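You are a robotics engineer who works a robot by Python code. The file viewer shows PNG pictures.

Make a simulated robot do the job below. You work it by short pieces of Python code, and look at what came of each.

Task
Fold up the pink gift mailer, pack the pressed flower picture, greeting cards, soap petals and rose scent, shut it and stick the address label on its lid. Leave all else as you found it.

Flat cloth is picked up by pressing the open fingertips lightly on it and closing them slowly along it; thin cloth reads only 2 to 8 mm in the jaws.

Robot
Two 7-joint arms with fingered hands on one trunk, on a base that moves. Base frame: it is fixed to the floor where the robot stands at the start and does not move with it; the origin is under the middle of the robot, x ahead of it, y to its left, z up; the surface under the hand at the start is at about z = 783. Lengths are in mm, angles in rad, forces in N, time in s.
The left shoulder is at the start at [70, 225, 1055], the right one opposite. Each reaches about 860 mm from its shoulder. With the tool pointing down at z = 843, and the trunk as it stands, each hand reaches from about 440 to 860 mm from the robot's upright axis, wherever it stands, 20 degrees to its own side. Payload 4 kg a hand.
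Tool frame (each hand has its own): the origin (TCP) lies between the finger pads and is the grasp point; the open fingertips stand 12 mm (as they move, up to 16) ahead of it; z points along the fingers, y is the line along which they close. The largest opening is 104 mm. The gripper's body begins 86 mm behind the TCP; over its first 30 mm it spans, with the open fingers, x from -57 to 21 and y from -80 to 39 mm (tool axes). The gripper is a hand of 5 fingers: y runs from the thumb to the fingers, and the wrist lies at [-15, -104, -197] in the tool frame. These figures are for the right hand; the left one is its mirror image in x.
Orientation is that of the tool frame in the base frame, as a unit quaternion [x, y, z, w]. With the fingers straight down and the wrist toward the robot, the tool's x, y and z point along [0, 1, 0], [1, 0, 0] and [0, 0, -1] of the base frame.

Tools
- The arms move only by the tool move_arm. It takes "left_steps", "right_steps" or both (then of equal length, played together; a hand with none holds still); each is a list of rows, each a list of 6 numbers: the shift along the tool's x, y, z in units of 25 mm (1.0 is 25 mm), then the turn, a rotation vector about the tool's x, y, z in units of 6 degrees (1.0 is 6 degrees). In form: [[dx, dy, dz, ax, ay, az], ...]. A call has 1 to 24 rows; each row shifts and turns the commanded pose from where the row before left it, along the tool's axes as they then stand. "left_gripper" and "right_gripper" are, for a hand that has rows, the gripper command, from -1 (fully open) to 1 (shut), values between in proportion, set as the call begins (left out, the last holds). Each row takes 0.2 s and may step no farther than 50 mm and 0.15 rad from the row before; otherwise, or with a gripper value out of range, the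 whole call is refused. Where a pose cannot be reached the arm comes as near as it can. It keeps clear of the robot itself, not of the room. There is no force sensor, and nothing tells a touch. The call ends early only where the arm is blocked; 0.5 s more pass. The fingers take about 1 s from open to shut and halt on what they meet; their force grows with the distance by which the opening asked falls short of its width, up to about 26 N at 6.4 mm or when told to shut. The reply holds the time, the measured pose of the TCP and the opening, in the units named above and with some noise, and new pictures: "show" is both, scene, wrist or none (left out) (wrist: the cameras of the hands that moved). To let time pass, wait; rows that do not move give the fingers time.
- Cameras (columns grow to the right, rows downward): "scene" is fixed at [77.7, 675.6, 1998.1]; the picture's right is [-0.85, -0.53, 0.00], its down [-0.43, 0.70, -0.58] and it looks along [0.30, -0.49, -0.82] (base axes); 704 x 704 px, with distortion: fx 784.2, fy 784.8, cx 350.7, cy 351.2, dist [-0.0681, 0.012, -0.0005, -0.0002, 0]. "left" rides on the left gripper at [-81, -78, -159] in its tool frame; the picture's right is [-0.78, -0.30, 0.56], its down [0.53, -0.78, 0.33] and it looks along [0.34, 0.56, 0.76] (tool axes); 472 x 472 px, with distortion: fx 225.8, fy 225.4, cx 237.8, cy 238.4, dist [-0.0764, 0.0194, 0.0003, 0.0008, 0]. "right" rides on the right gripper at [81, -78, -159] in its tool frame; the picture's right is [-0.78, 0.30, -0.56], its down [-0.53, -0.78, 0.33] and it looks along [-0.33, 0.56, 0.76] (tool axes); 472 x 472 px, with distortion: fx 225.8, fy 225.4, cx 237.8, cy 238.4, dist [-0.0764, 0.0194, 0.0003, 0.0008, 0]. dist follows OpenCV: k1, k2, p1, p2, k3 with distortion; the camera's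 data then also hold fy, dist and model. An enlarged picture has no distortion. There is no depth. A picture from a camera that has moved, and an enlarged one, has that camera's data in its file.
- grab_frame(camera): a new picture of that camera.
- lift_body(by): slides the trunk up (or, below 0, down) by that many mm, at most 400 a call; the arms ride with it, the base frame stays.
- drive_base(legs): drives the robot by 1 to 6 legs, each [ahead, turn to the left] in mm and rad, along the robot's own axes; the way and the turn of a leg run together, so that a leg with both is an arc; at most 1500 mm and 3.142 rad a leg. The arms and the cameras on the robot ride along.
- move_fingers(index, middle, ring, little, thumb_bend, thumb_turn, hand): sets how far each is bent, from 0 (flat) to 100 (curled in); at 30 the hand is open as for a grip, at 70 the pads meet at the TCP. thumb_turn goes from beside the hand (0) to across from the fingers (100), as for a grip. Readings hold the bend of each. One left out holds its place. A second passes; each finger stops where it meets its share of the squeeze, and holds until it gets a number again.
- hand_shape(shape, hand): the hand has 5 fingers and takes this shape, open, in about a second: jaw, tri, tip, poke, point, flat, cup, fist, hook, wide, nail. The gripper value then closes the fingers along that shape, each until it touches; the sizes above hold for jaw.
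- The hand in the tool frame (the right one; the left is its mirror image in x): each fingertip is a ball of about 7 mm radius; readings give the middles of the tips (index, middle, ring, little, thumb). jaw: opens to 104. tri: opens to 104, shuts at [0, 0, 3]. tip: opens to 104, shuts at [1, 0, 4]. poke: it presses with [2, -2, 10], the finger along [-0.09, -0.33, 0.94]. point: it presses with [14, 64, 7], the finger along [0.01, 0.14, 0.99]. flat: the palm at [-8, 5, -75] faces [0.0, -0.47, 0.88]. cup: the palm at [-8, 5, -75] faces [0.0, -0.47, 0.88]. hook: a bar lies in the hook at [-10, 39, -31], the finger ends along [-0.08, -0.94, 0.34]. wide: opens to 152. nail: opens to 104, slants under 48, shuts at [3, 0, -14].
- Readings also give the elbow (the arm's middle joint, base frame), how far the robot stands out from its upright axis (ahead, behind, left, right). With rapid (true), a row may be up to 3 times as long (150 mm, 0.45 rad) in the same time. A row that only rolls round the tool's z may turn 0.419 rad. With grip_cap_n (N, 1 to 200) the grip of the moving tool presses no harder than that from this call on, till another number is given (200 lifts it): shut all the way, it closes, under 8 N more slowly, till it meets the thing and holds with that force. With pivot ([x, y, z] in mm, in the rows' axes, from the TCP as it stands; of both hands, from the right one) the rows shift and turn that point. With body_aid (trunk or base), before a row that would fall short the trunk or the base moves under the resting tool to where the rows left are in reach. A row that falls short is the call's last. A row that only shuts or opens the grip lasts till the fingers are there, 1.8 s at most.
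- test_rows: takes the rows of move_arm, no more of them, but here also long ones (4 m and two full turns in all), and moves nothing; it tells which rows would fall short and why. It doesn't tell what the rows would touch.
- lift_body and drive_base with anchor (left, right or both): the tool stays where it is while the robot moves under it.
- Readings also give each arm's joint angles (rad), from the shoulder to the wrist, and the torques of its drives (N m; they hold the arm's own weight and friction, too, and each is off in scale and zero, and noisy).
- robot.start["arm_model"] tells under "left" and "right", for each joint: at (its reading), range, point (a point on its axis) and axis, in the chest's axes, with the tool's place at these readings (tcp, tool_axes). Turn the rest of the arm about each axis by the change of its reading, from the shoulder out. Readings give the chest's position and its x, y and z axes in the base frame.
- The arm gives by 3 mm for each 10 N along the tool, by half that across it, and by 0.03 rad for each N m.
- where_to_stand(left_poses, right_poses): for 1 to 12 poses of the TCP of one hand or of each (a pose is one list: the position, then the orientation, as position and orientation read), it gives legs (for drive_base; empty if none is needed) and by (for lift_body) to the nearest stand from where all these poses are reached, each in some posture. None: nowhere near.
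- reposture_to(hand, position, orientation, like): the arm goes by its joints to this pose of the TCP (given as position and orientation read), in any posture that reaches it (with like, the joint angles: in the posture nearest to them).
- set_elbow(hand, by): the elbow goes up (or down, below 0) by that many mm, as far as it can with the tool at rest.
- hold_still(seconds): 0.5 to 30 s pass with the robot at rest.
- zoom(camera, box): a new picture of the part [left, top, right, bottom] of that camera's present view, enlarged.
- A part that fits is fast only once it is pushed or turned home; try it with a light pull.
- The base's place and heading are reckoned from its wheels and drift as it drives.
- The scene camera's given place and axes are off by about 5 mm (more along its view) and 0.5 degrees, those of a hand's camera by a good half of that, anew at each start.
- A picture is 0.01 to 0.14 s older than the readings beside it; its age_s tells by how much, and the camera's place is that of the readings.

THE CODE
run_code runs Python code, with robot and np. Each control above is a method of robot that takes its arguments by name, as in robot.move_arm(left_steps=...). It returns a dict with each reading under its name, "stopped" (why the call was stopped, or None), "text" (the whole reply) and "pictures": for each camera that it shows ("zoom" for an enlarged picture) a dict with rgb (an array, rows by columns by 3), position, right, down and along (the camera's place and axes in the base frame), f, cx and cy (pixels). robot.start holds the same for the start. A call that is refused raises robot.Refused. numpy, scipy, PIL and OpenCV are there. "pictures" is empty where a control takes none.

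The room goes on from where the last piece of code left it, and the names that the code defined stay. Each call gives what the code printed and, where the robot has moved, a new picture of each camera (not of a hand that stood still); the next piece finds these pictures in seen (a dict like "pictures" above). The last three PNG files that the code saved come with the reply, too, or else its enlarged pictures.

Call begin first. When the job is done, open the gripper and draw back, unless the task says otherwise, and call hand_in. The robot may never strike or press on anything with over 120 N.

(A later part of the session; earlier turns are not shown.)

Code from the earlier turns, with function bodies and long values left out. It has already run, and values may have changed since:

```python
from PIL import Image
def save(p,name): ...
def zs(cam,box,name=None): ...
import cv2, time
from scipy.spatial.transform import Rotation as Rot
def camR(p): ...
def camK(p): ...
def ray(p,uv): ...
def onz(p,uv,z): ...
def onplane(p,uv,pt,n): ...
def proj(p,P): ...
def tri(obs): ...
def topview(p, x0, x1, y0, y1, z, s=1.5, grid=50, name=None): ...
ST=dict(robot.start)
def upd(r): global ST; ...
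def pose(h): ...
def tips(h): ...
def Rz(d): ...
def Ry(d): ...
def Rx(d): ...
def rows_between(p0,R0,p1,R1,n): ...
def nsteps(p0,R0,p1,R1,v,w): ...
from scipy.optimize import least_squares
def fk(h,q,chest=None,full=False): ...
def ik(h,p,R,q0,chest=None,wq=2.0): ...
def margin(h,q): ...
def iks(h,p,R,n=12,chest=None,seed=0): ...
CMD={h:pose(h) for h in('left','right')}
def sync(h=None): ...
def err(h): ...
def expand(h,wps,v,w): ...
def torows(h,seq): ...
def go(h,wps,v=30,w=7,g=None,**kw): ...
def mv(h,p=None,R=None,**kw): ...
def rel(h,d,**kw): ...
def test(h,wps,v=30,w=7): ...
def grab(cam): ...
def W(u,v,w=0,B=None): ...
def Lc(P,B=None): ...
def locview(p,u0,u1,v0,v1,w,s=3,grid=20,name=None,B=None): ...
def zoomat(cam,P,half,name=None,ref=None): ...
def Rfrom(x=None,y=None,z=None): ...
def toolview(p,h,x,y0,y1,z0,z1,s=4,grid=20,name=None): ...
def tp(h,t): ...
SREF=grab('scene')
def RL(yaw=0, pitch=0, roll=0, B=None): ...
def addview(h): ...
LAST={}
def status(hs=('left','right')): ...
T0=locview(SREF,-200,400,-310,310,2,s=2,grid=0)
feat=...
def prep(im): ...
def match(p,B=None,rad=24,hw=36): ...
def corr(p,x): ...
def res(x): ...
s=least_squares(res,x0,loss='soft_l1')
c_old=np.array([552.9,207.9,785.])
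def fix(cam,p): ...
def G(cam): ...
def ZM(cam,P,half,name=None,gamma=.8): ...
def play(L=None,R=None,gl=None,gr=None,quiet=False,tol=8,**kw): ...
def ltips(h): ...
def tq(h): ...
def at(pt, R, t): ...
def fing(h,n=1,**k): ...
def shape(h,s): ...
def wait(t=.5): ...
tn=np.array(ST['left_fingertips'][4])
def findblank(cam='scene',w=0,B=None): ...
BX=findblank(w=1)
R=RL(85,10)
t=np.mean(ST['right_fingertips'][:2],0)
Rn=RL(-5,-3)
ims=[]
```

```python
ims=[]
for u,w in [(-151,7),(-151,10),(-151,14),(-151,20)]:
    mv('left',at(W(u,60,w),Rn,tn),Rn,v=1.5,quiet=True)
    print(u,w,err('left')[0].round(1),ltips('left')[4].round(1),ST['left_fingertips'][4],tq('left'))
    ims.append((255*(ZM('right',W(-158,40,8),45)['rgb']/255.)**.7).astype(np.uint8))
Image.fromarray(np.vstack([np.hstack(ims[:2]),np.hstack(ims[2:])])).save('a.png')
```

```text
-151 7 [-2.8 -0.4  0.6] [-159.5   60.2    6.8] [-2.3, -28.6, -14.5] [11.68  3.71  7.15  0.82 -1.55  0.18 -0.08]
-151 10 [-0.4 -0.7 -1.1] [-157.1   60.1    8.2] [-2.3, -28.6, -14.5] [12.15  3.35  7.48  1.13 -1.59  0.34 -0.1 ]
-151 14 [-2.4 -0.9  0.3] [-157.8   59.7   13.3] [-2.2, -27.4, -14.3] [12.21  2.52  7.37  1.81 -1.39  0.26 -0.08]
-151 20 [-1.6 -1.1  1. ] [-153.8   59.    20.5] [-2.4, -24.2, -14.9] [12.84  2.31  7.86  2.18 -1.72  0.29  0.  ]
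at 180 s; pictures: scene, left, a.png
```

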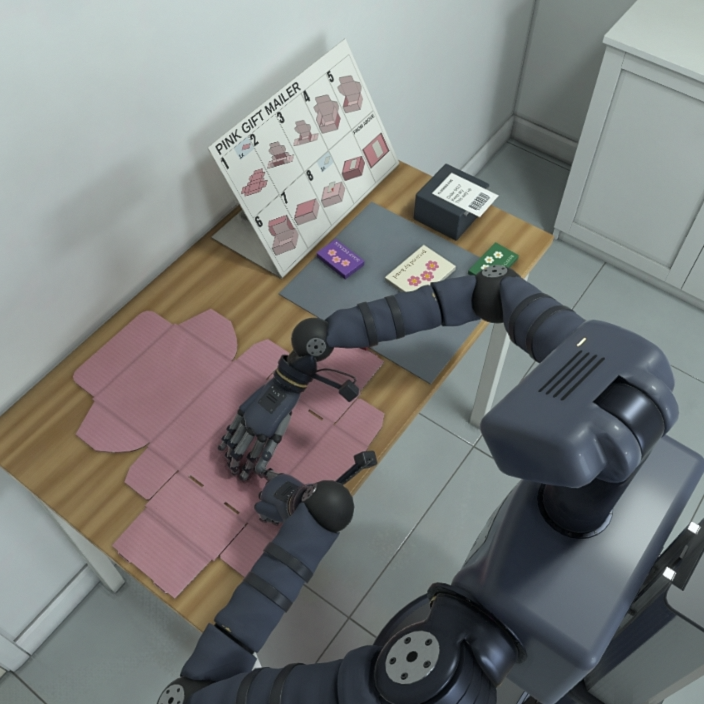

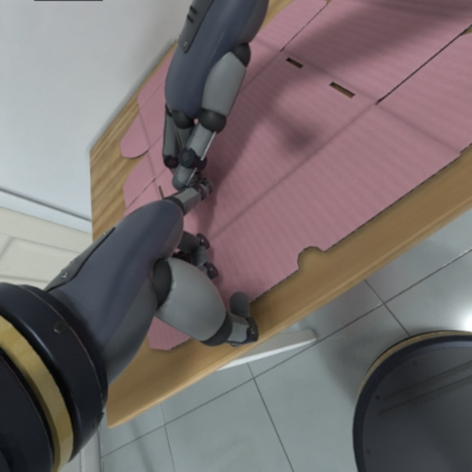

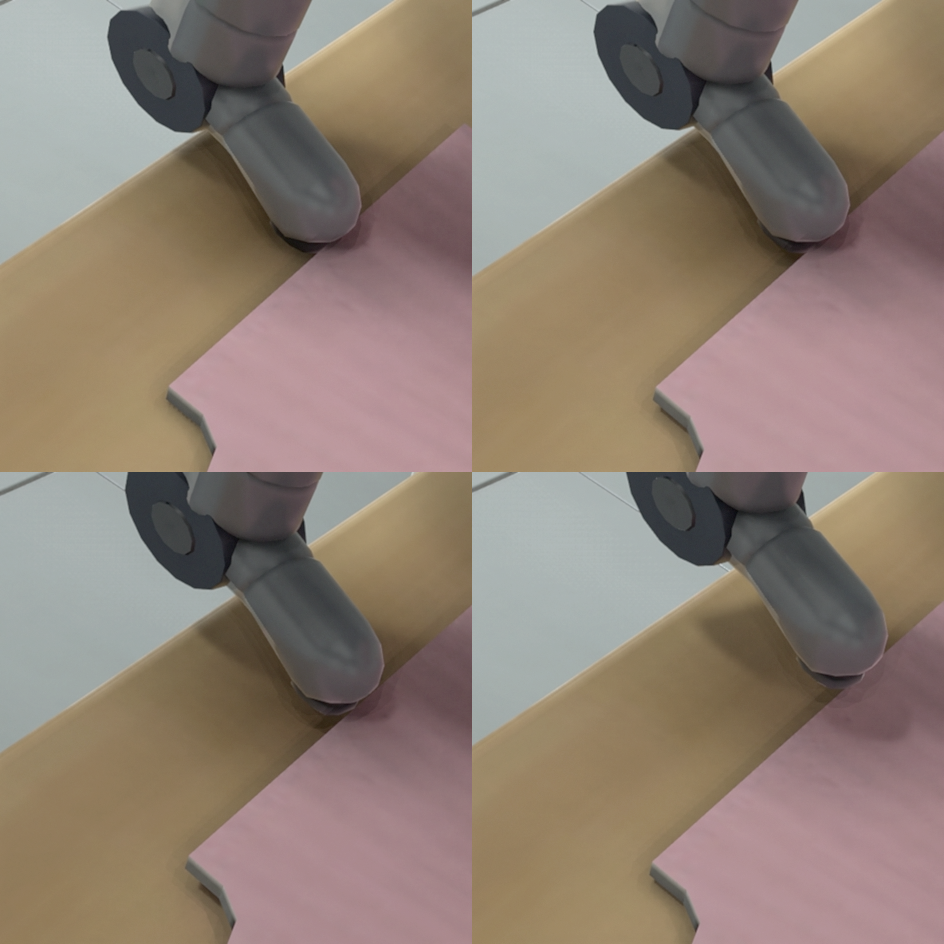

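```python
mv('left',at(W(-175,110,70),Rn,tn),Rn,quiet=True)
rel('right',[0,0,45],quiet=True)
BX=findblank(w=1)
shape('right','jaw')
mv('right',W(8,-15,50),RL(85,0),g=0.3)
fing('left',2,index=0,middle=0,ring=0,little=0); print(ST['left_fingertips'])
mv('right',W(8,-15,14),v=12,quiet=True); t0=tq('right')
mv('right',W(8,-15,4),v=4); print(ltips('right'),tq('right')-t0)
Rn=RL(0,-3)
mv('left',at(W(-168,78,30),Rn,tn),Rn)
mv('left',at(W(-166,78,4),Rn,tn),Rn,v=8); print(ltips('left').round(1))
z=ZM('right',W(-158,70,8),45,'a.png')
```

```text
blank {'c': array([556.025, 204.324, 782.   ]), 'yaw': np.float64(-5.334183302033861)} 19 19 1.0010981647969819
right loc [  9.7 -13.6  52.6] err [1.8 1.3 2.6] [ 0.1 -0.1  0. ] open 56.3 q [ 1.29  0.45 -1.44  1.4   1.71 -1.   -0.67] marg 0.85 elb [ 339. -134. 1043.]
[[-12.4, 94.9, -23.9], [11.5, 77.4, -6.2], [30.0, 65.7, -10.9], [45.3, 50.0, -23.9], [-2.4, -24.2, -14.9]]
STOPPED/OFF None
right loc [  8.2 -13.2  12.3] err [0.4 1.8 8.3] [-0.  -0.3 -0.1] open 36.9 q [ 1.24  0.42 -1.46  1.35  1.69 -0.95 -0.72] marg 0.83 elb [ 338. -127. 1028.]
Traceback (most recent call last):
  File "code29", line 9, in <module>
    mv('right',W(8,-15,4),v=4); print(ltips('right'),tq('right')-t0)
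    ~~^^^^^^^^^^^^^^^^^^^^^^^^
  File "code7", line 77, in mv
    def mv(h,p=None,R=None,**kw): return go(h,[(p,R)],**kw)
                                         ~~^^^^^^^^^^^^^^^^
  File "code7", line 76, in go
    return play(L=s,gl=g,**kw) if h=='left' else play(R=s,gr=g,**kw)
                                                 ~~~~^^^^^^^^^^^^^^^
  File "code19", line 34, in play
    raise RuntimeError('move not completed')
RuntimeError: move not completed
at 189 s; pictures: scene, right, left
```

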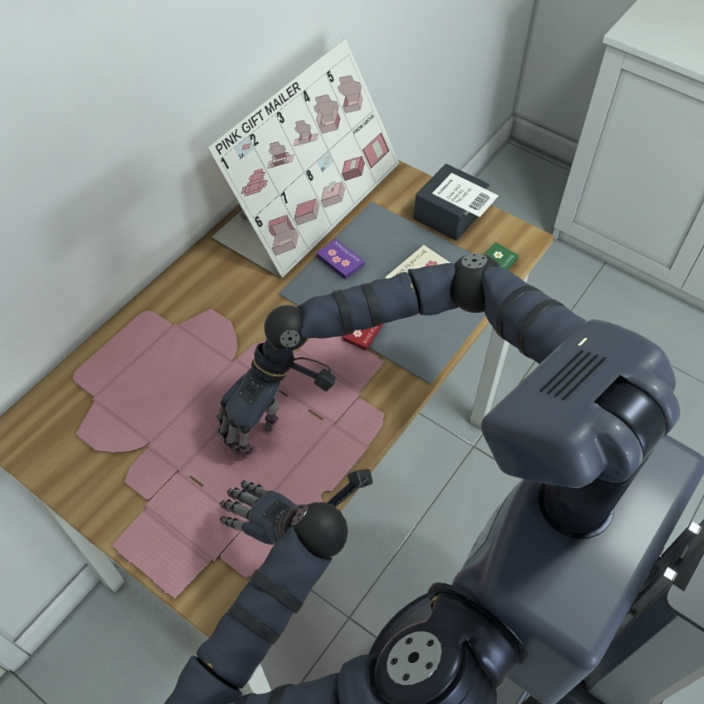

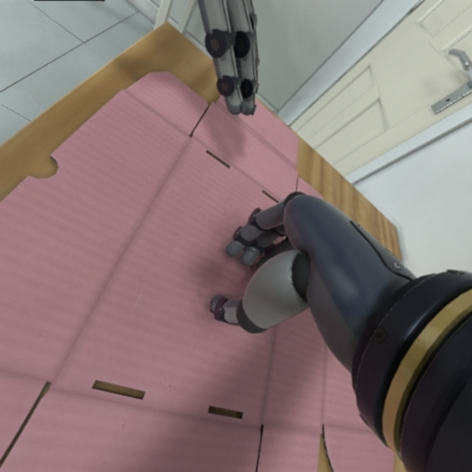

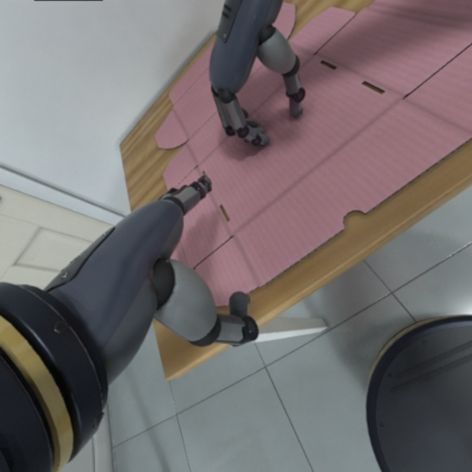

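```python
CMD['right']=(W(8,-15,4),RL(85,0)); print(tq('right')-t0)
def play(L=None,R=None,gl=None,gr=None,quiet=False,tol=14,**kw):
    seqs={h:s for h,s in(('left',L),('right',R)) if s}
    n=max(len(s) for s in seqs.values())
    for h in seqs: seqs[h]=list(seqs[h])+[seqs[h][-1]]*(n-len(seqs[h]))
    for i in range(0,n,24):
        a=dict(kw)
        for h,s in seqs.items(): a[h+'_steps']=torows(h,s[i:i+24])
        tt=robot.test_rows(**{k:v for k,v in a.items() if k.endswith('_steps')})['text']
        if 'fall short' in tt: print(tt); raise RuntimeError('rows out of reach; nothing moved in this chunk')
        if i==0:
            if gl is not None: a['left_gripper']=gl
            if gr is not None: a['right_gripper']=gr
        r=upd(robot.move_arm(**a)); LAST['r']=r
        for h,s in seqs.items(): CMD[h]=s[i:i+24][-1]
        extra=[l for l in r['text'].split('\n') if not l.startswith(('time','left_','right_','trunk travel','robot x','stands out','chest')) and 'joints allow a turn' not in l]
        if extra: print('TEXT:',extra)
        bad=r['stopped'] or any(np.linalg.norm(err(h)[0])>tol or np.linalg.norm(err(h)[1])>5 for h in seqs)
        if bad:
            print('STOPPED/OFF',r['stopped']); status(list(seqs)); LAST['cmd']=dict(CMD)
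            for h in seqs: sync(h)
            raise RuntimeError('move not completed')
    if not quiet: status(list(seqs))
    return True
fing('left',2,index=0,middle=0,ring=0,little=0); print(ST['left_fingertips'])
Rn=RL(0,-2)
mv('left',at(W(-168,82,30),Rn,tn),Rn)
mv('left',at(W(-166,82,4),Rn,tn),Rn,v=8); print(ltips('left').round(1))
z=ZM('right',W(-158,70,8),45,'a.png')
```

```text
[-6.31 -0.42 -4.57 -1.34 -0.59 -0.82 -0.15]
[[-12.1, 97.1, -24.7], [10.9, 106.8, -20.3], [33.0, 98.0, -24.8], [53.9, 75.8, -37.1], [-2.4, -24.2, -14.9]]
left loc [-147.4   84.4   15.4] err [-1.8  0.1  1.6] [-0.  -0.1 -0.1] open 107.2 q [ 0.88  0.67 -1.38  2.32  0.39 -1.7   1.46] marg 0.19 elb [329. 632. 956.]
left loc [-145.2   84.3   -9.3] err [-1.6 -0.   2.9] [-0.  -0.3 -0.1] open 107.5 q [ 0.84  0.67 -1.41  2.27  0.33 -1.64  1.46] marg 0.24 elb [318. 636. 946.]
[[ -47.5   72.7   14.1]
 [ -37.8   95.1    7.8]
 [ -46.4  117.2   12.6]
 [ -68.2  138.1   25.5]
 [-168.9   82.     6.3]]
at 194 s; pictures: scene, left, a.png
```

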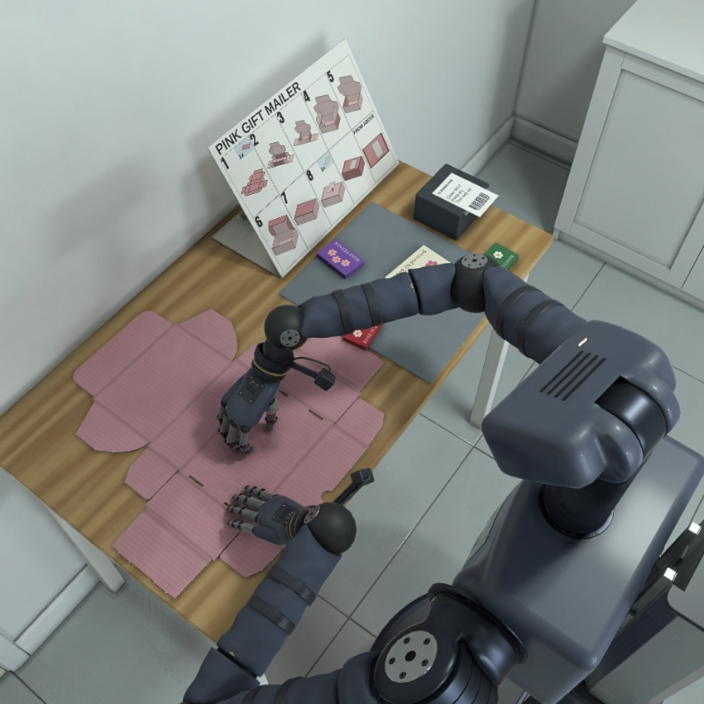

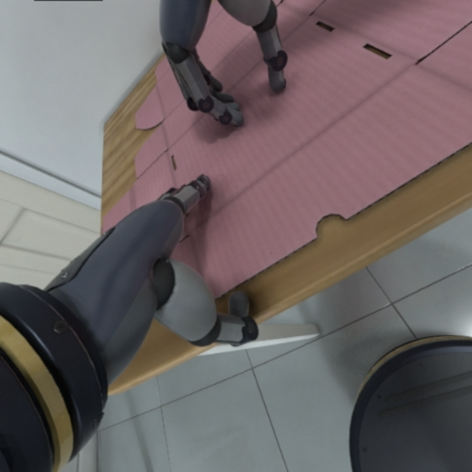

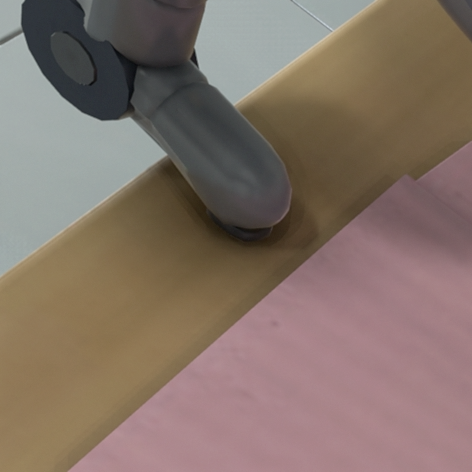

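```python
def gam(im,g=.7): return (255*(im/255.)**g).astype(np.uint8)
def quad(ims,name='a.png'):
    ims=[cv2.resize(i,(472,472),interpolation=cv2.INTER_AREA) if i.shape[0]!=472 else i for i in ims]
    k=2 if len(ims)<=4 else 3
    while len(ims)%k: ims.append(np.zeros_like(ims[0]))
    Image.fromarray(np.vstack([np.hstack(ims[i:i+k]) for i in range(0,len(ims),k)])).save(name)
ims=[]
for seg in [[(-158,4),(-152,4)],[(-151.5,8),(-149.5,15)],[(-147,22)],[(-143,30)]]:
    go('left',[(at(W(u,82,w),Rn,tn),Rn) for u,w in seg],v=2,quiet=True)
    print(seg[-1],err('left')[0].round(1),ltips('left')[4].round(1),ST['left_fingertips'][4],tq('left'))
    ims.append(gam(ZM('right',W(-150,50,12),60)['rgb']))
quad(ims)
```

```text
(-152, 4) [-2.9  0.1  3.2] [-158.7   82.5    6.3] [-1.7, -26.6, -14.5] [ 9.95  4.45  6.66 -0.35 -1.54 -0.13 -0.16]
(-149.5, 15) [-3.   0.5 -0.6] [-158.3   82.9   13.2] [-1.7, -28.6, -14.2] [12.09  3.92  7.41  1.57 -1.57  0.27 -0.01]
(-147, 22) [-1.9 -1.3  0.2] [-149.9   80.8   21.9] [-2.0, -24.0, -15.2] [10.81  2.74  6.37  1.41 -0.77  0.06 -0.18]
(-143, 30) [-1.3 -0.6  2.1] [-145.4   81.7   31.8] [-2.0, -24.0, -15.2] [10.6   3.09  6.37  1.45 -0.72  0.02 -0.18]
at 200 s; pictures: scene, left, a.png
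```

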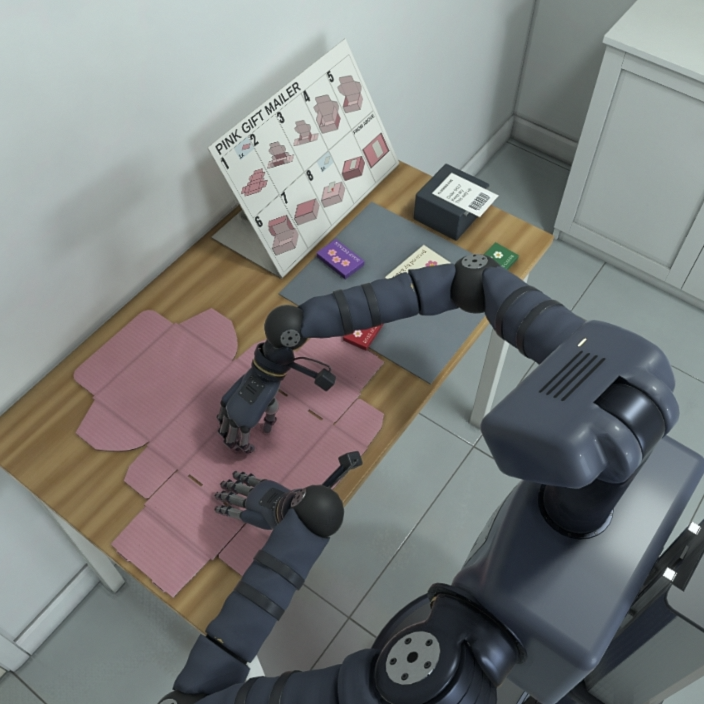

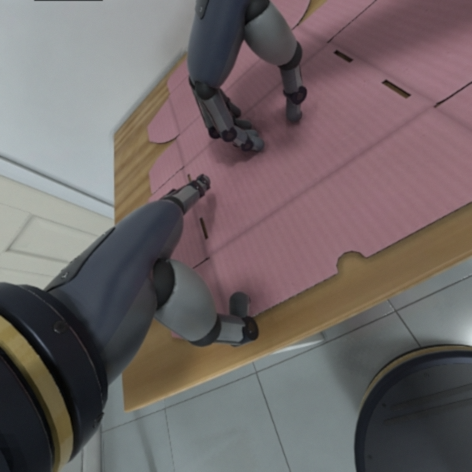

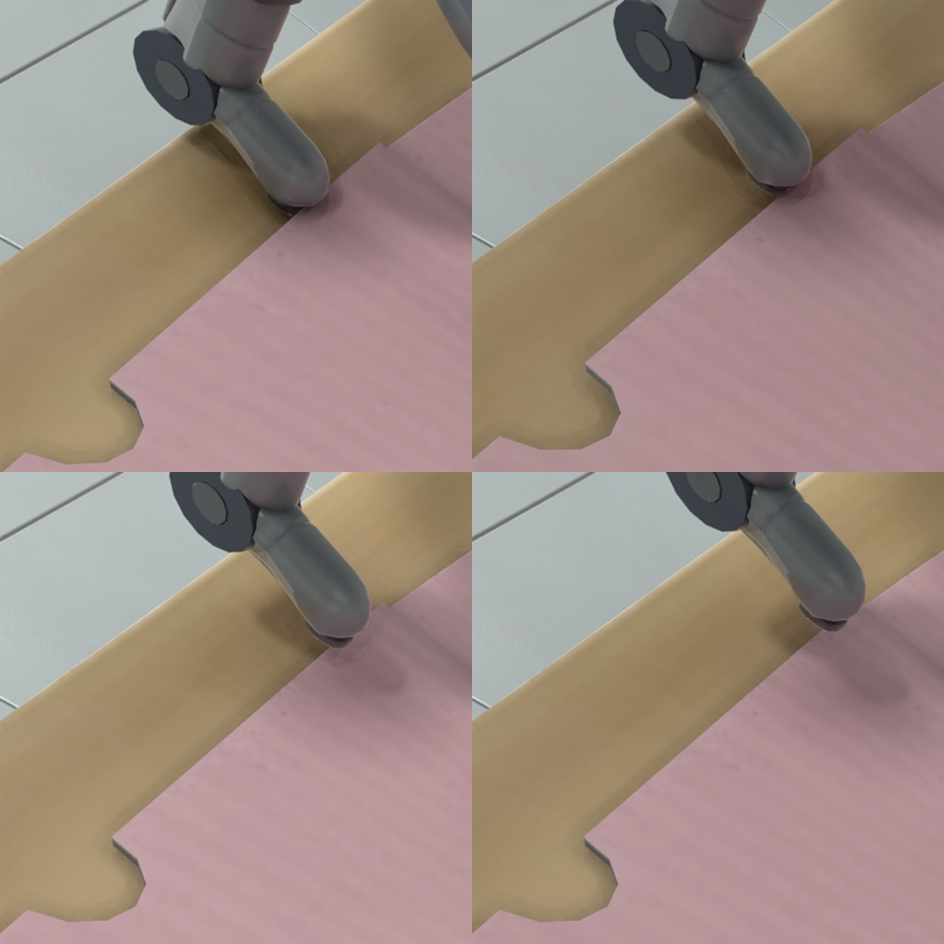

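```python
BX=findblank(w=1)
go('left',[(at(W(-168,82,32),Rn,tn),Rn)],quiet=True)
mv('left',at(W(-166,82,4),Rn,tn),Rn,v=8,quiet=True)
mv('left',at(W(-151,82,4),Rn,tn),Rn,v=3,quiet=True); print(ltips('left')[4].round(1),ST['left_fingertips'][4],tq('left'))
go('left',[(at(W(u,82,w),Rn,tn),Rn) for u,w in [(-147,22),(-135,42),(-115,48)]],v=40,quiet=True)
print(err('left')[0].round(1),ltips('left')[4].round(1),ST['left_fingertips'][4],tq('left'))
```

```text
blank {'c': array([557.307, 204.132, 782.   ]), 'yaw': np.float64(-5.714620817265723)} 17 17 1.0011512257932713
[-157.6   81.1    5.9] [-2.1, -26.2, -14.6] [10.58  4.62  6.37 -0.67 -1.32 -0.02 -0.18]
[-0.1 -0.4  2. ] [-115.6   81.5   49.7] [-2.5, -23.4, -15.2] [11.07  3.4   6.74  1.53 -0.82  0.19 -0.14]
at 204 s; pictures: scene, left
```

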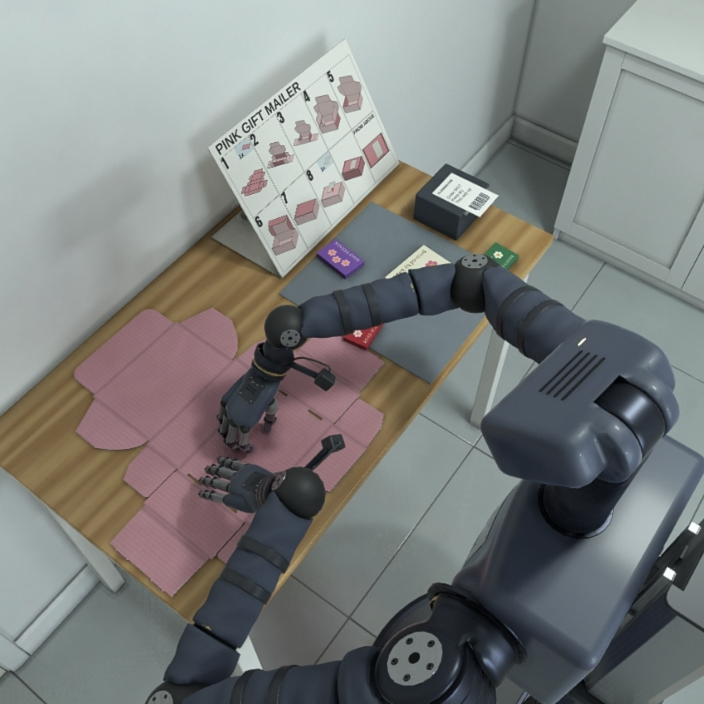

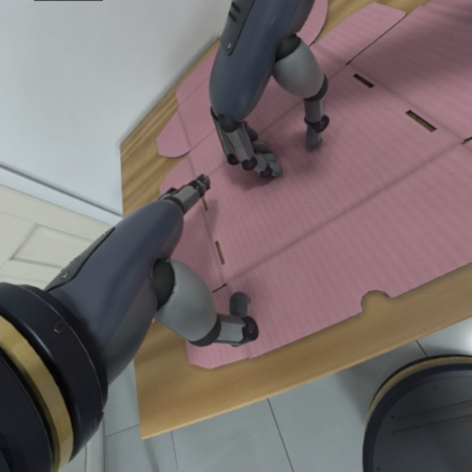

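```python
def go2(Lw,Rw,v=30,w=7,**kw):
    # synchronous waypoints for both hands
    L=[];R=[]; cur={h:CMD[h] for h in CMD}
    for a,b in zip(Lw,Rw):
        tg={}
        for h,x in(('left',a),('right',b)):
            tg[h]=(cur[h][0] if x[0] is None else np.array(x[0],float),cur[h][1] if x[1] is None else x[1])
        n=max(nsteps(*cur[h],*tg[h],v,w) for h in tg)
        for h,o in(('left',L),('right',R)):
            p0,R0=cur[h];p1,R1=tg[h]; rv=Rot.from_matrix(R0.T@R1).as_rotvec()
            for i in range(1,n+1): o.append((p0+(p1-p0)*i/n,R0@Rot.from_rotvec(rv*i/n).as_matrix()))
        cur=tg
    return play(L=L,R=R,**kw)
go2([(CMD['left'][0]+[0,20,50],None)],[(CMD['right'][0]+[0,0,80],None)],quiet=True)
shape('left','jaw'); shape('right','jaw')
BX=findblank(w=1)
Rp=RL(0,-4); tl=np.array([3,59,4.]); tr=np.array([-3,59,4.])
go2([(at(W(95,232,70),Rp,tl),Rp)],[(at(W(95,-228,70),Rp,tr),Rp)],gl=-1,gr=-1)
go2([(at(W(95,232,12),Rp,tl),Rp),(at(W(95,232,4),Rp,tl),Rp)],[(at(W(95,-228,12),Rp,tr),Rp),(at(W(95,-228,4),Rp,tr),Rp)],v=12)
print(ltips('left').round(1),ltips('right').round(1))
```

```text
blank {'c': array([558.62 , 204.391, 782.   ]), 'yaw': np.float64(-6.123574246793207)} 18 19 0.9998138392717123
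left loc [ 34.3 228.1  80.3] err [-2.2 -0.7  2.2] [-0.1 -0.3  0.3] open 95.0 q [ 1.09  0.87 -1.12  1.78  0.86 -1.3   0.85] marg 0.7 elb [ 327.  685. 1030.]
right loc [  36.7 -225.3   78.8] err [ 0.3 -0.3  0.7] [ 0.2  0.1 -0.3] open 98.2 q [ 1.38  0.87 -1.51  1.8   0.94 -1.19  1.04] marg 0.72 elb [ 255. -246. 1088.]
left loc [ 33.7 225.7  13.3] err [-3.1 -3.   1.2] [-0.1 -0.3  0.3] open 95.0 q [ 0.99  0.86 -1.17  1.73  0.76 -1.18  0.89] marg 0.78 elb [ 320.  681. 1007.]
right loc [  37.2 -224.4   13.2] err [0.9 0.5 1.1] [ 0.2 -0.  -0.3] open 98.1 q [ 1.29  0.84 -1.58  1.73  0.83 -1.07  1.1 ] marg 0.78 elb [ 256. -235. 1061.]
[[ 91.9 220.2   6.7]
 [ 92.  236.8   5.4]
 [ 92.1 253.8   9.6]
 [ 92.3 268.9  28.6]
 [-25.1 224.2  16. ]] [[  93.3 -218.4    6.3]
 [  95.9 -235.6    5.6]
 [  96.9 -252.1    8.5]
 [  95.  -267.7   28. ]
 [ -21.7 -224.1   15.2]]
at 217 s; pictures: scene, right, left
```

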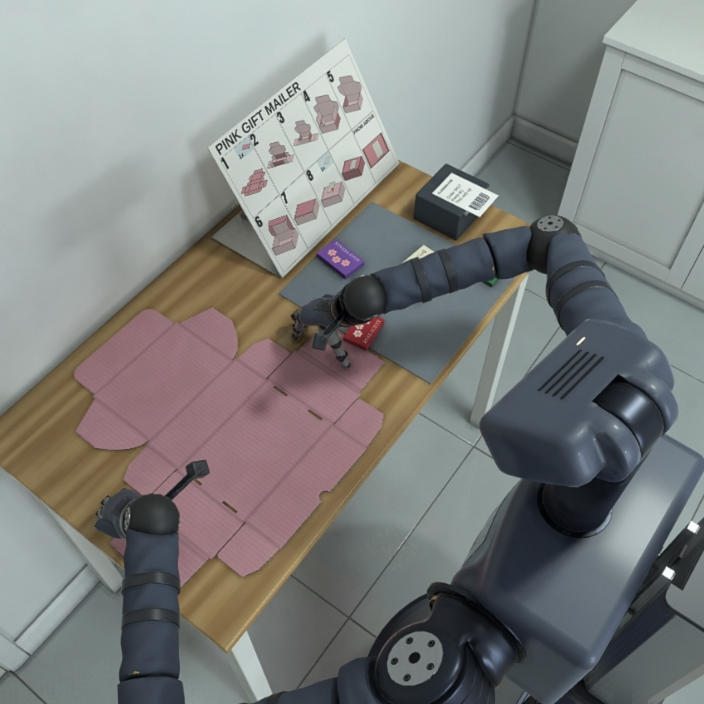

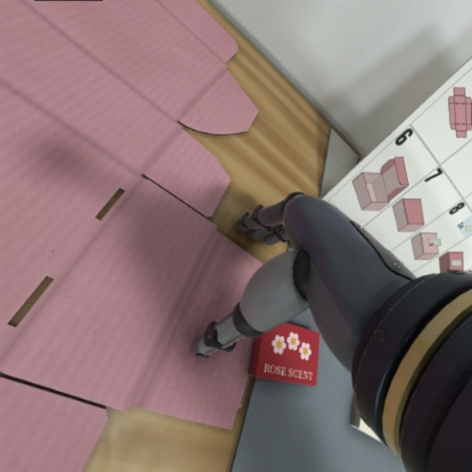

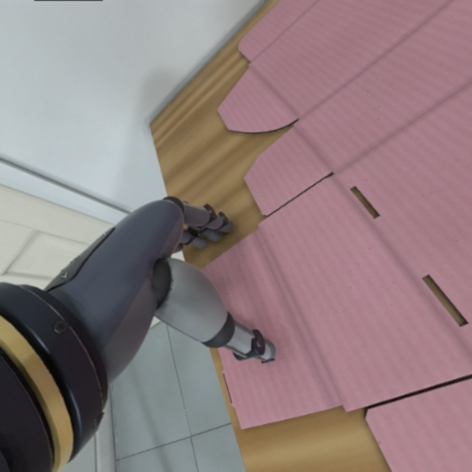

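```python
BT=dict(c=W(-68,6,0),yaw=-4.6)
go2([(at(W(79,232,3.5),Rp,tl),Rp),(at(W(77,226,3.5,BT),RL(0,-4,B=BT),tl),RL(0,-4,B=BT))],[(at(W(79,-228,3.5),Rp,tr),Rp),(at(W(77,-234,3.5,BT),RL(0,-4,B=BT),tr),RL(0,-4,B=BT))],v=6)
BX=findblank(w=1,B=BT)
```

```text
left loc [-56.7 229.1  14.5] err [-1.2 -0.2  2.9] [-0.1 -0.5  0.3] open 95.0 q [ 0.87  1.03 -1.16  2.08  0.66 -1.25  1.09] marg 0.44 elb [ 273.  723. 1012.]
right loc [ -42.9 -223.5   12.6] err [0.6 0.8 1. ] [-0.2 -0.4 -0.3] open 96.0 q [ 1.23  0.99 -1.58  2.04  0.7  -1.15  1.24] marg 0.47 elb [ 219. -263. 1062.]
blank {'c': array([493.56, 211.83, 782.  ]), 'yaw': np.float64(-5.049960183402349)} 16 17 1.000124998681171
at 225 s; pictures: scene, right, left
```

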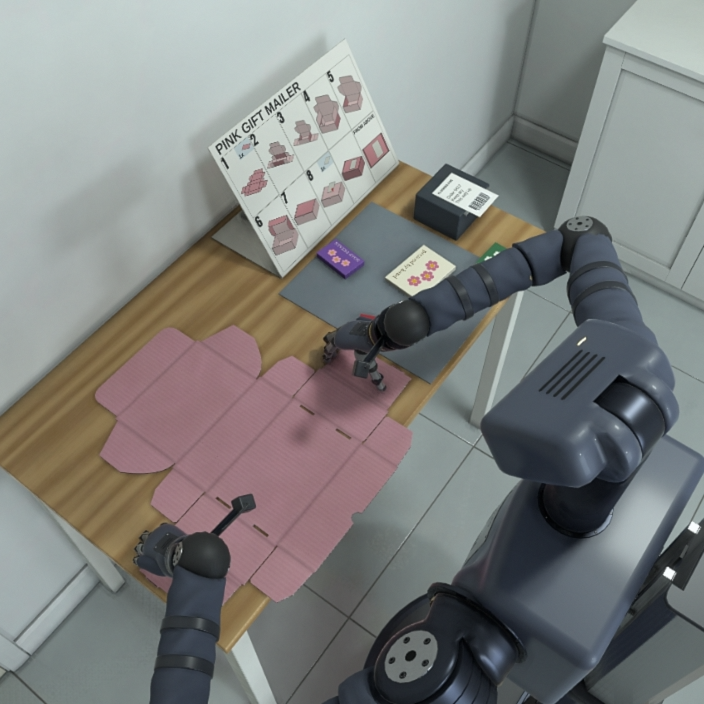

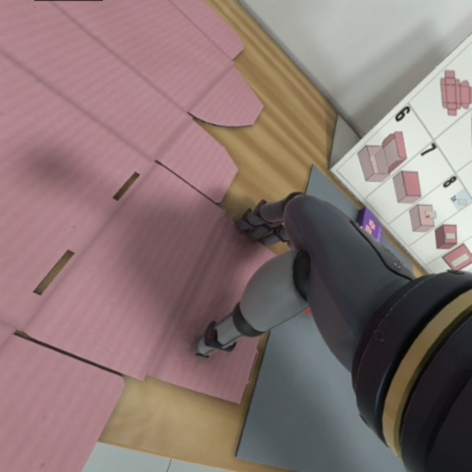

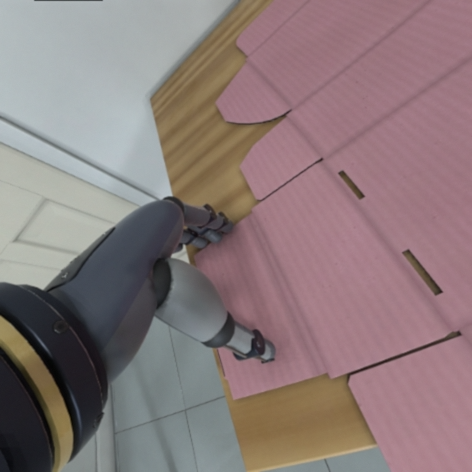

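```python
go2([(CMD['left'][0]+[8,0,15],None),(W(0,200,170),RL(-25))],[(CMD['right'][0]+[8,0,15],None),(W(0,-200,170),RL(25))],quiet=True)
Bs=findblank(w=0)
b1=findblank('left',w=0); b2=findblank('right',w=0)
r=upd(robot.drive_base(legs=[[-100,0]])); print(r['stopped'],r['robot x, y, heading']); sync()
go2([(W(-20,220,190),RL(-30))],[(W(-20,-220,190),RL(30))])
b3=findblank('left',w=0); b4=findblank('right',w=0)
```

```text
blank {'c': array([493.983, 211.439, 782.   ]), 'yaw': np.float64(-5.135856989719289)} 13 14 1.001261989305098
blank {'c': array([495.526, 209.731, 782.   ]), 'yaw': np.float64(-5.130998826894082)} 14 16 1.0116973238117926
blank {'c': array([494.336, 212.97 , 782.   ]), 'yaw': np.float64(-5.130702016736299)} 15 16 1.00697785682448
None [-90.4, 258.9, -0.091]
left loc [-18.  219.3 189.5] err [ 1.9 -0.8 -0.5] [-0.1 -0.1 -0. ] open 94.3 q [ 1.24  0.97 -1.    1.84  1.29 -1.28  0.27] marg 0.68 elb [ 216.  719. 1067.]
right loc [ -16.3 -220.9  189.4] err [ 3.6 -1.2 -0.6] [-0.1  0.3 -0.4] open 96.6 q [ 1.55  0.99 -1.4   1.82  1.39 -1.1   0.34] marg 0.7 elb [ 126. -256. 1124.]
blank {'c': array([497.24 , 210.733, 782.   ]), 'yaw': np.float64(-5.159963138098295)} 15 17 1.0096128086518017
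blank {'c': array([496.481, 214.041, 782.   ]), 'yaw': np.float64(-5.095963903438634)} 16 17 1.0060686327045807
at 251 s; pictures: scene, right, left
```

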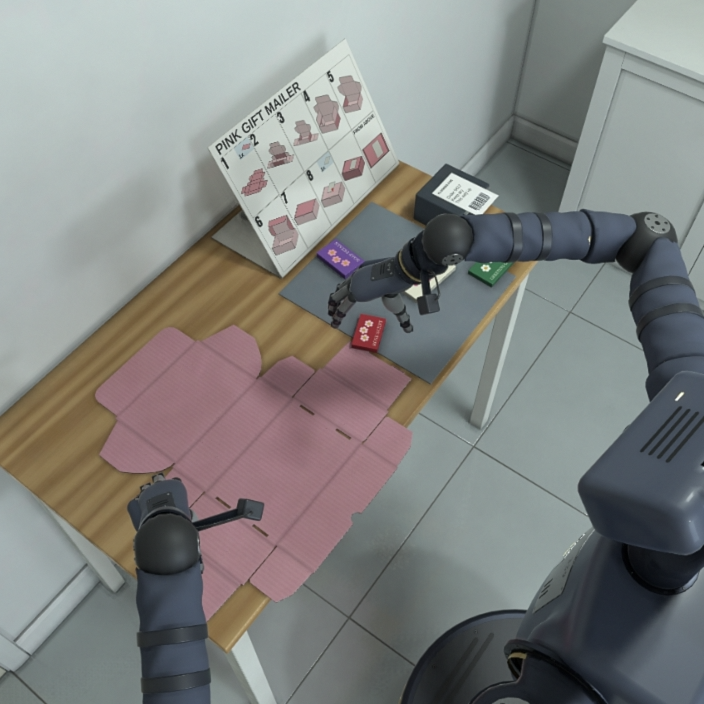

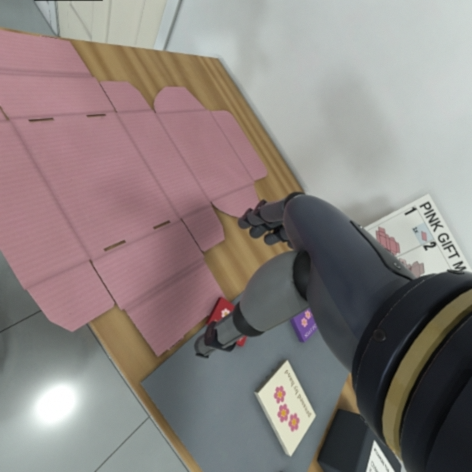

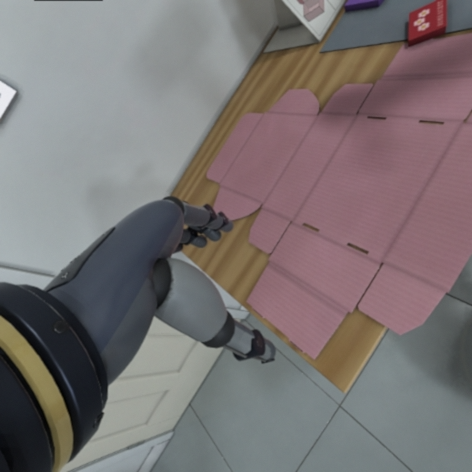

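```python
# refit cameras with the touched surface height
def res2(x): return np.r_[res(x),(x[2]-782.2)/.1]
BXs=BX; BX=dict(c=np.array([552.9,207.9,783.]),yaw=-4.41)
s2=least_squares(res2,s.x); BX=BXs; print(s2.x[:17])
XC={'left':s2.x[5:11].copy(),'right':s2.x[11:17].copy()}
c_new=s2.x[:3].copy(); dyaw=s2.x[3]+4.41; sc=s2.x[4]
SC=dict(position=c_new+sc*Rz(dyaw)@(np.array(SREF['position'])-c_old)+[1.9,1.0,0],R=camR(SREF)@Rz(dyaw).T)
BX=findblank(w=0); findblank('left',w=0); findblank('right',w=0)
shape('left','nail'); go('left',[(None,None)]*5,g=0.4,quiet=True)
fing('left',4,index=0,middle=0,ring=0,little=0); print(ST['left_fingertips'])
tn=np.array(ST['left_fingertips'][4])
mv('right',W(5,-25,50),RL(80,0),g=0.3)
mv('right',W(5,-25,14),v=12,quiet=True); mv('right',W(5,-25,6),v=4)
Rn=RL(0,14)
go('left',[(at(W(-185,80,90),Rn,tn),Rn),(at(W(-178,80,-14),Rn,tn),Rn)],v=20); print(ltips('left').round(1))
```

```text
[551.338 204.511 782.206  -4.515   0.994   0.955   1.418  -0.399  -0.056  -0.305  -0.074   3.108   3.203  -2.096   0.074   0.113   0.095]
blank {'c': array([495.643, 213.235, 782.   ]), 'yaw': np.float64(-5.13534281649336)} 15 16 1.0004893308030973
blank {'c': array([497.234, 211.662, 782.   ]), 'yaw': np.float64(-5.154498401040112)} 15 17 1.0070154905208313
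blank {'c': array([496.223, 213.465, 782.   ]), 'yaw': np.float64(-5.088753237157026)} 16 17 1.0017567683478525
[[-12.2, 96.8, -24.2], [11.9, 105.9, -19.1], [31.5, 96.6, -22.7], [52.6, 74.8, -34.9], [-1.7, -24.2, -14.5]]
right loc [  5.8 -26.1  48.8] err [ 0.7 -1.2 -1.2] [-0.1  0.2 -0. ] open 37.1 q [ 1.3   0.41 -1.42  1.26  1.71 -1.01 -0.69] marg 0.81 elb [ 245. -112. 1046.]
right loc [  6.2 -24.9  13.1] err [1.2 0.  7.1] [-0.  0. -0.] open 37.8 q [ 1.24  0.39 -1.44  1.2   1.71 -0.95 -0.74] marg 0.79 elb [ 240. -104. 1029.]
left loc [-151.2   80.8  -24.8] err [-0.3 -0.9 -2.6] [-0.2  0.1 -0.3] open 106.0 q [ 0.75  0.67 -1.48  2.22 -0.09 -1.54  1.51] marg 0.29 elb [204. 647. 926.]
[[ -64.4   68.3   22.3]
 [ -53.    90.9   20. ]
 [ -62.7  113.2   21.5]
 [ -86.1  133.5   29.5]
 [-177.5   78.9  -15.5]]
at 284 s; pictures: scene, right, left
```

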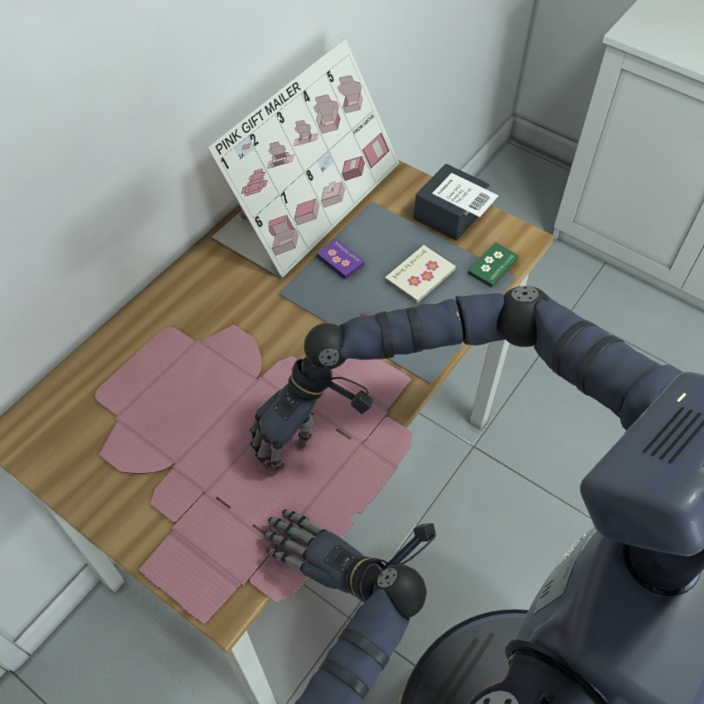

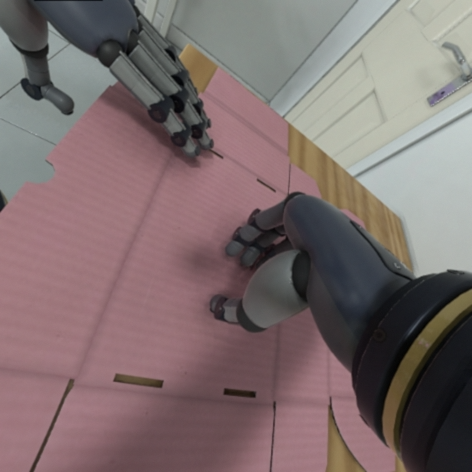

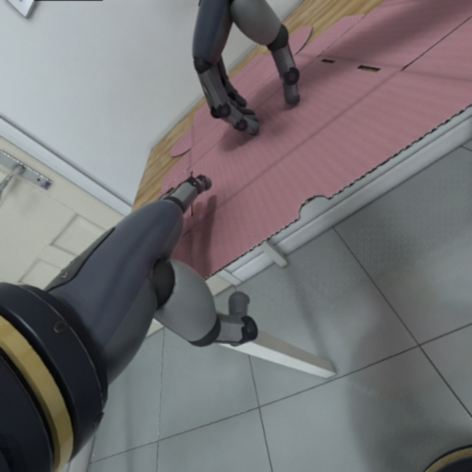

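```python
def child(F,o,e2,ang):
    # F=(origin,3x3 with columns e1,e2,n); o,e2 in parent's plane coords
    O,M=F; o3=O+M[:,:2]@np.array(o,float); d=M[:,:2]@np.array(e2,float); n=M[:,2]; e1=np.cross(d,n); a=np.radians(ang)
    return o3,np.c_[e1,np.cos(a)*d+np.sin(a)*n,np.cos(a)*n-np.sin(a)*d]
ANG=dict(F=0,B=0,FL=0,FR=0,BL=0,BR=0,L=0,R=0,L1=0,L2=0,R1=0,R2=0,lid=0,tuck=0,DL=0,DR=0)
def model(A=None,B=None):
    A={**ANG,**(A or {})}; B=B or BX; base=(B['c']+np.array([0,0,B.get('dz',-.8)]),Rz(B['yaw'])@B.get('tilt',np.eye(3))); P={}
    P['base']=(base,[(-76.5,-118.8),(76.5,-118.8),(76.5,118.8),(-76.5,118.8)])
    wall=[(-115.5,0),(115.5,0),(115.5,78.5),(-115.5,78.5)]
    ear=[(3,0),(3,68),(7,72.5),(60.5,72.5),(73,47),(76,0)]
    for k,sg in(('F',-1),('B',1)):
        f=child(base,(sg*76.5,0),(sg,0),A[k]); P[k]=(f,wall)
        for sd,sv in(('L',1),('R',-1)):
            e=-sg*sv   # sign along e1
            g=child(f,(e*115.5,0),(e,0),A[k+sd]); P[k+sd]=(g,[(-e*h,l) for h,l in ear])
    for k,sv in(('L',1),('R',-1)):
        f=child(base,(0,sv*118.8),(0,sv),A[k]); P[k]=(f,[(-78,0),(78,0),(78,78),(-78,78)])
        g=child(f,(0,78),(0,1),A[k+'1']); P[k+'1']=(g,[(-73.5,0),(73.5,0),(73.5,6),(-73.5,6)])
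        hh=child(g,(0,6),(0,1),A[k+'2']); P[k+'2']=(hh,[(-73.5,0),(73.5,0),(70.5,76.5),(55,76.5),(53,79.5),(28,79.5),(26,76.5),(-26,76.5),(-28,79.5),(-53,79.5),(-55,76.5),(-70.5,76.5)])
    f=child(P['B'][0],(0,78.5),(0,1),A['lid']); P['lid']=(f,[(-108.3,0),(108.3,0),(108.3,149.5),(-108.3,149.5)])
    g=child(f,(0,149.5),(0,1),A['tuck']); P['tuck']=(g,[(-103.5,0),(103.5,0),(103.5,50),(101,61),(92,70),(81,72.5),(-81,72.5),(-92,70),(-101,61),(-103.5,50)])
    fl=[(2.5,0),(4,11),(10,24),(22,39),(40,53),(66,68.6),(118,68.6),(143,0)]
    for k,e in(('DL',-1),('DR',1)):
        g=child(f,(e*108.3,0),(e,0),A[k]); P[k]=(g,[(-e*h,l) for h,l in fl])
    return P
def poly(pn): (O,M),pts=pn; return O+np.array(pts,float)@M[:,:2].T
def overlay(p,A=None,B=None,keys=None,name=None,up=1,g=.8):
    im=np.ascontiguousarray(gam(p['rgb'],g))
    if up!=1: im=cv2.resize(im,None,fx=up,fy=up,interpolation=cv2.INTER_CUBIC)
    for k,pn in model(A,B).items():
        if keys and k not in keys: continue
        P=poly(pn)
        for a,b in zip(P,np.roll(P,-1,0)):
            uv=(proj(p,np.linspace(a,b,9))+.5)*up-.5
            if np.abs(uv).max()<5000: cv2.polylines(im,[np.round(uv*16).astype(np.int32)],False,(0,255,0),1,cv2.LINE_AA,4)
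    if name: Image.fromarray(im).save(name)
    return im
def arcF(th,r,v,off=8):
    a=np.radians(th); return W(-76.5-r*np.cos(a)-off*np.sin(a),v,-.8+r*np.sin(a)-off*np.cos(a))
go('left',[(at(W(-147,80,-14),Rn,tn),Rn)],v=10,quiet=True)
for th,r in [(10,70),(25,68),(45,64)]:
    mv('left',at(arcF(th,r,80),Rn,tn),Rn,v=6,quiet=True); print(th,ltips('left')[4].round(1),ST['left_fingertips'][4],tq('left'))
overlay(G('right'),dict(F=45),name='a.png',up=2)
```

```text
10 [-147.6   80.6    1. ] [-2.0, -24.4, -14.8] [10.71  2.82  6.85  2.79 -1.4   0.26 -0.06]
25 [-142.1   79.9   17.1] [-0.8, -25.6, -13.9] [12.7   3.35  8.39  3.03 -1.73  0.31 -0.07]
45 [-130.1   82.7   34.6] [0.3, -27.4, -13.8] [13.47  2.76  8.89  2.5  -1.81  0.74  0.  ]
at 289 s; pictures: scene, left, a.png
```

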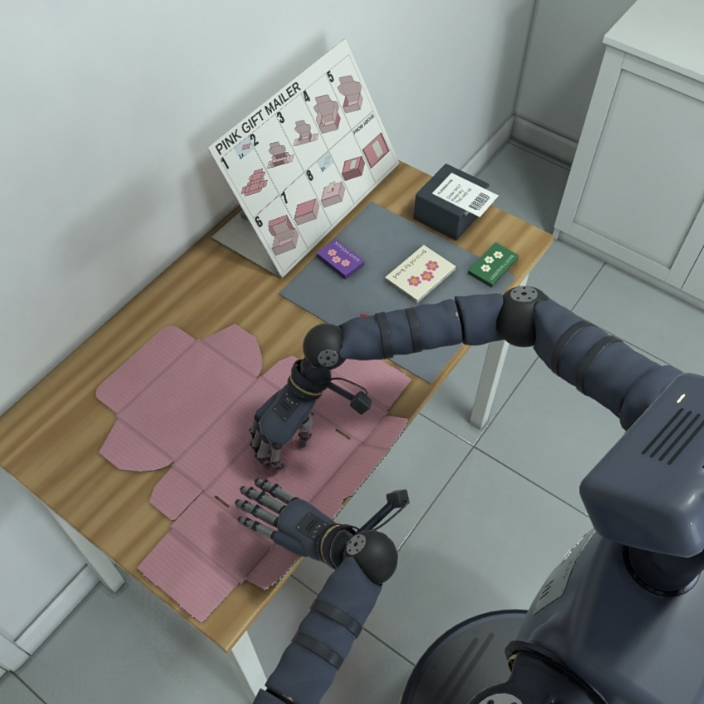

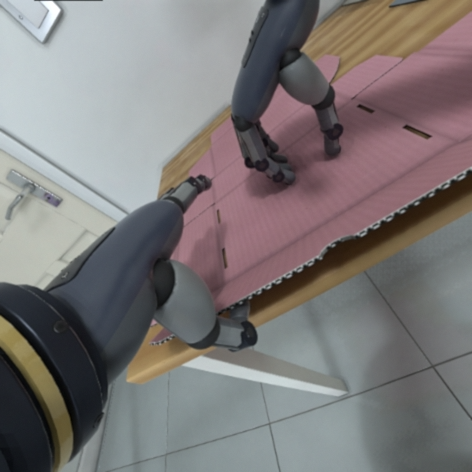

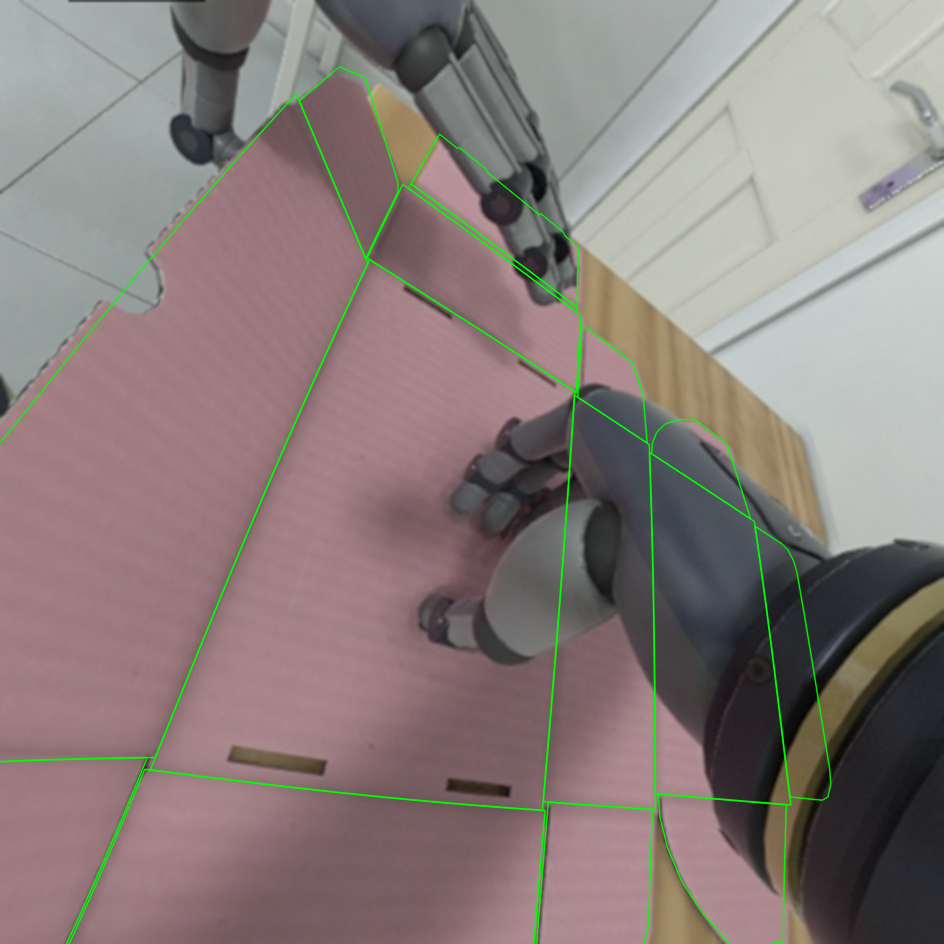

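```python
go('left',[(at(arcF(25,72,80),Rn,tn),Rn),(at(W(-175,80,5),Rn,tn),Rn),(at(W(-195,80,60),Rn,tn),Rn)],v=12,quiet=True)
p=G('right')
quad([overlay(p,dict(F=a),keys=['F','FL','base']) for a in(10,20)]+[overlay(G('left'),dict(F=a),keys=['F','FL','base']) for a in(10,20)])
```

```text
at 292 s; pictures: scene, left, a.png
```

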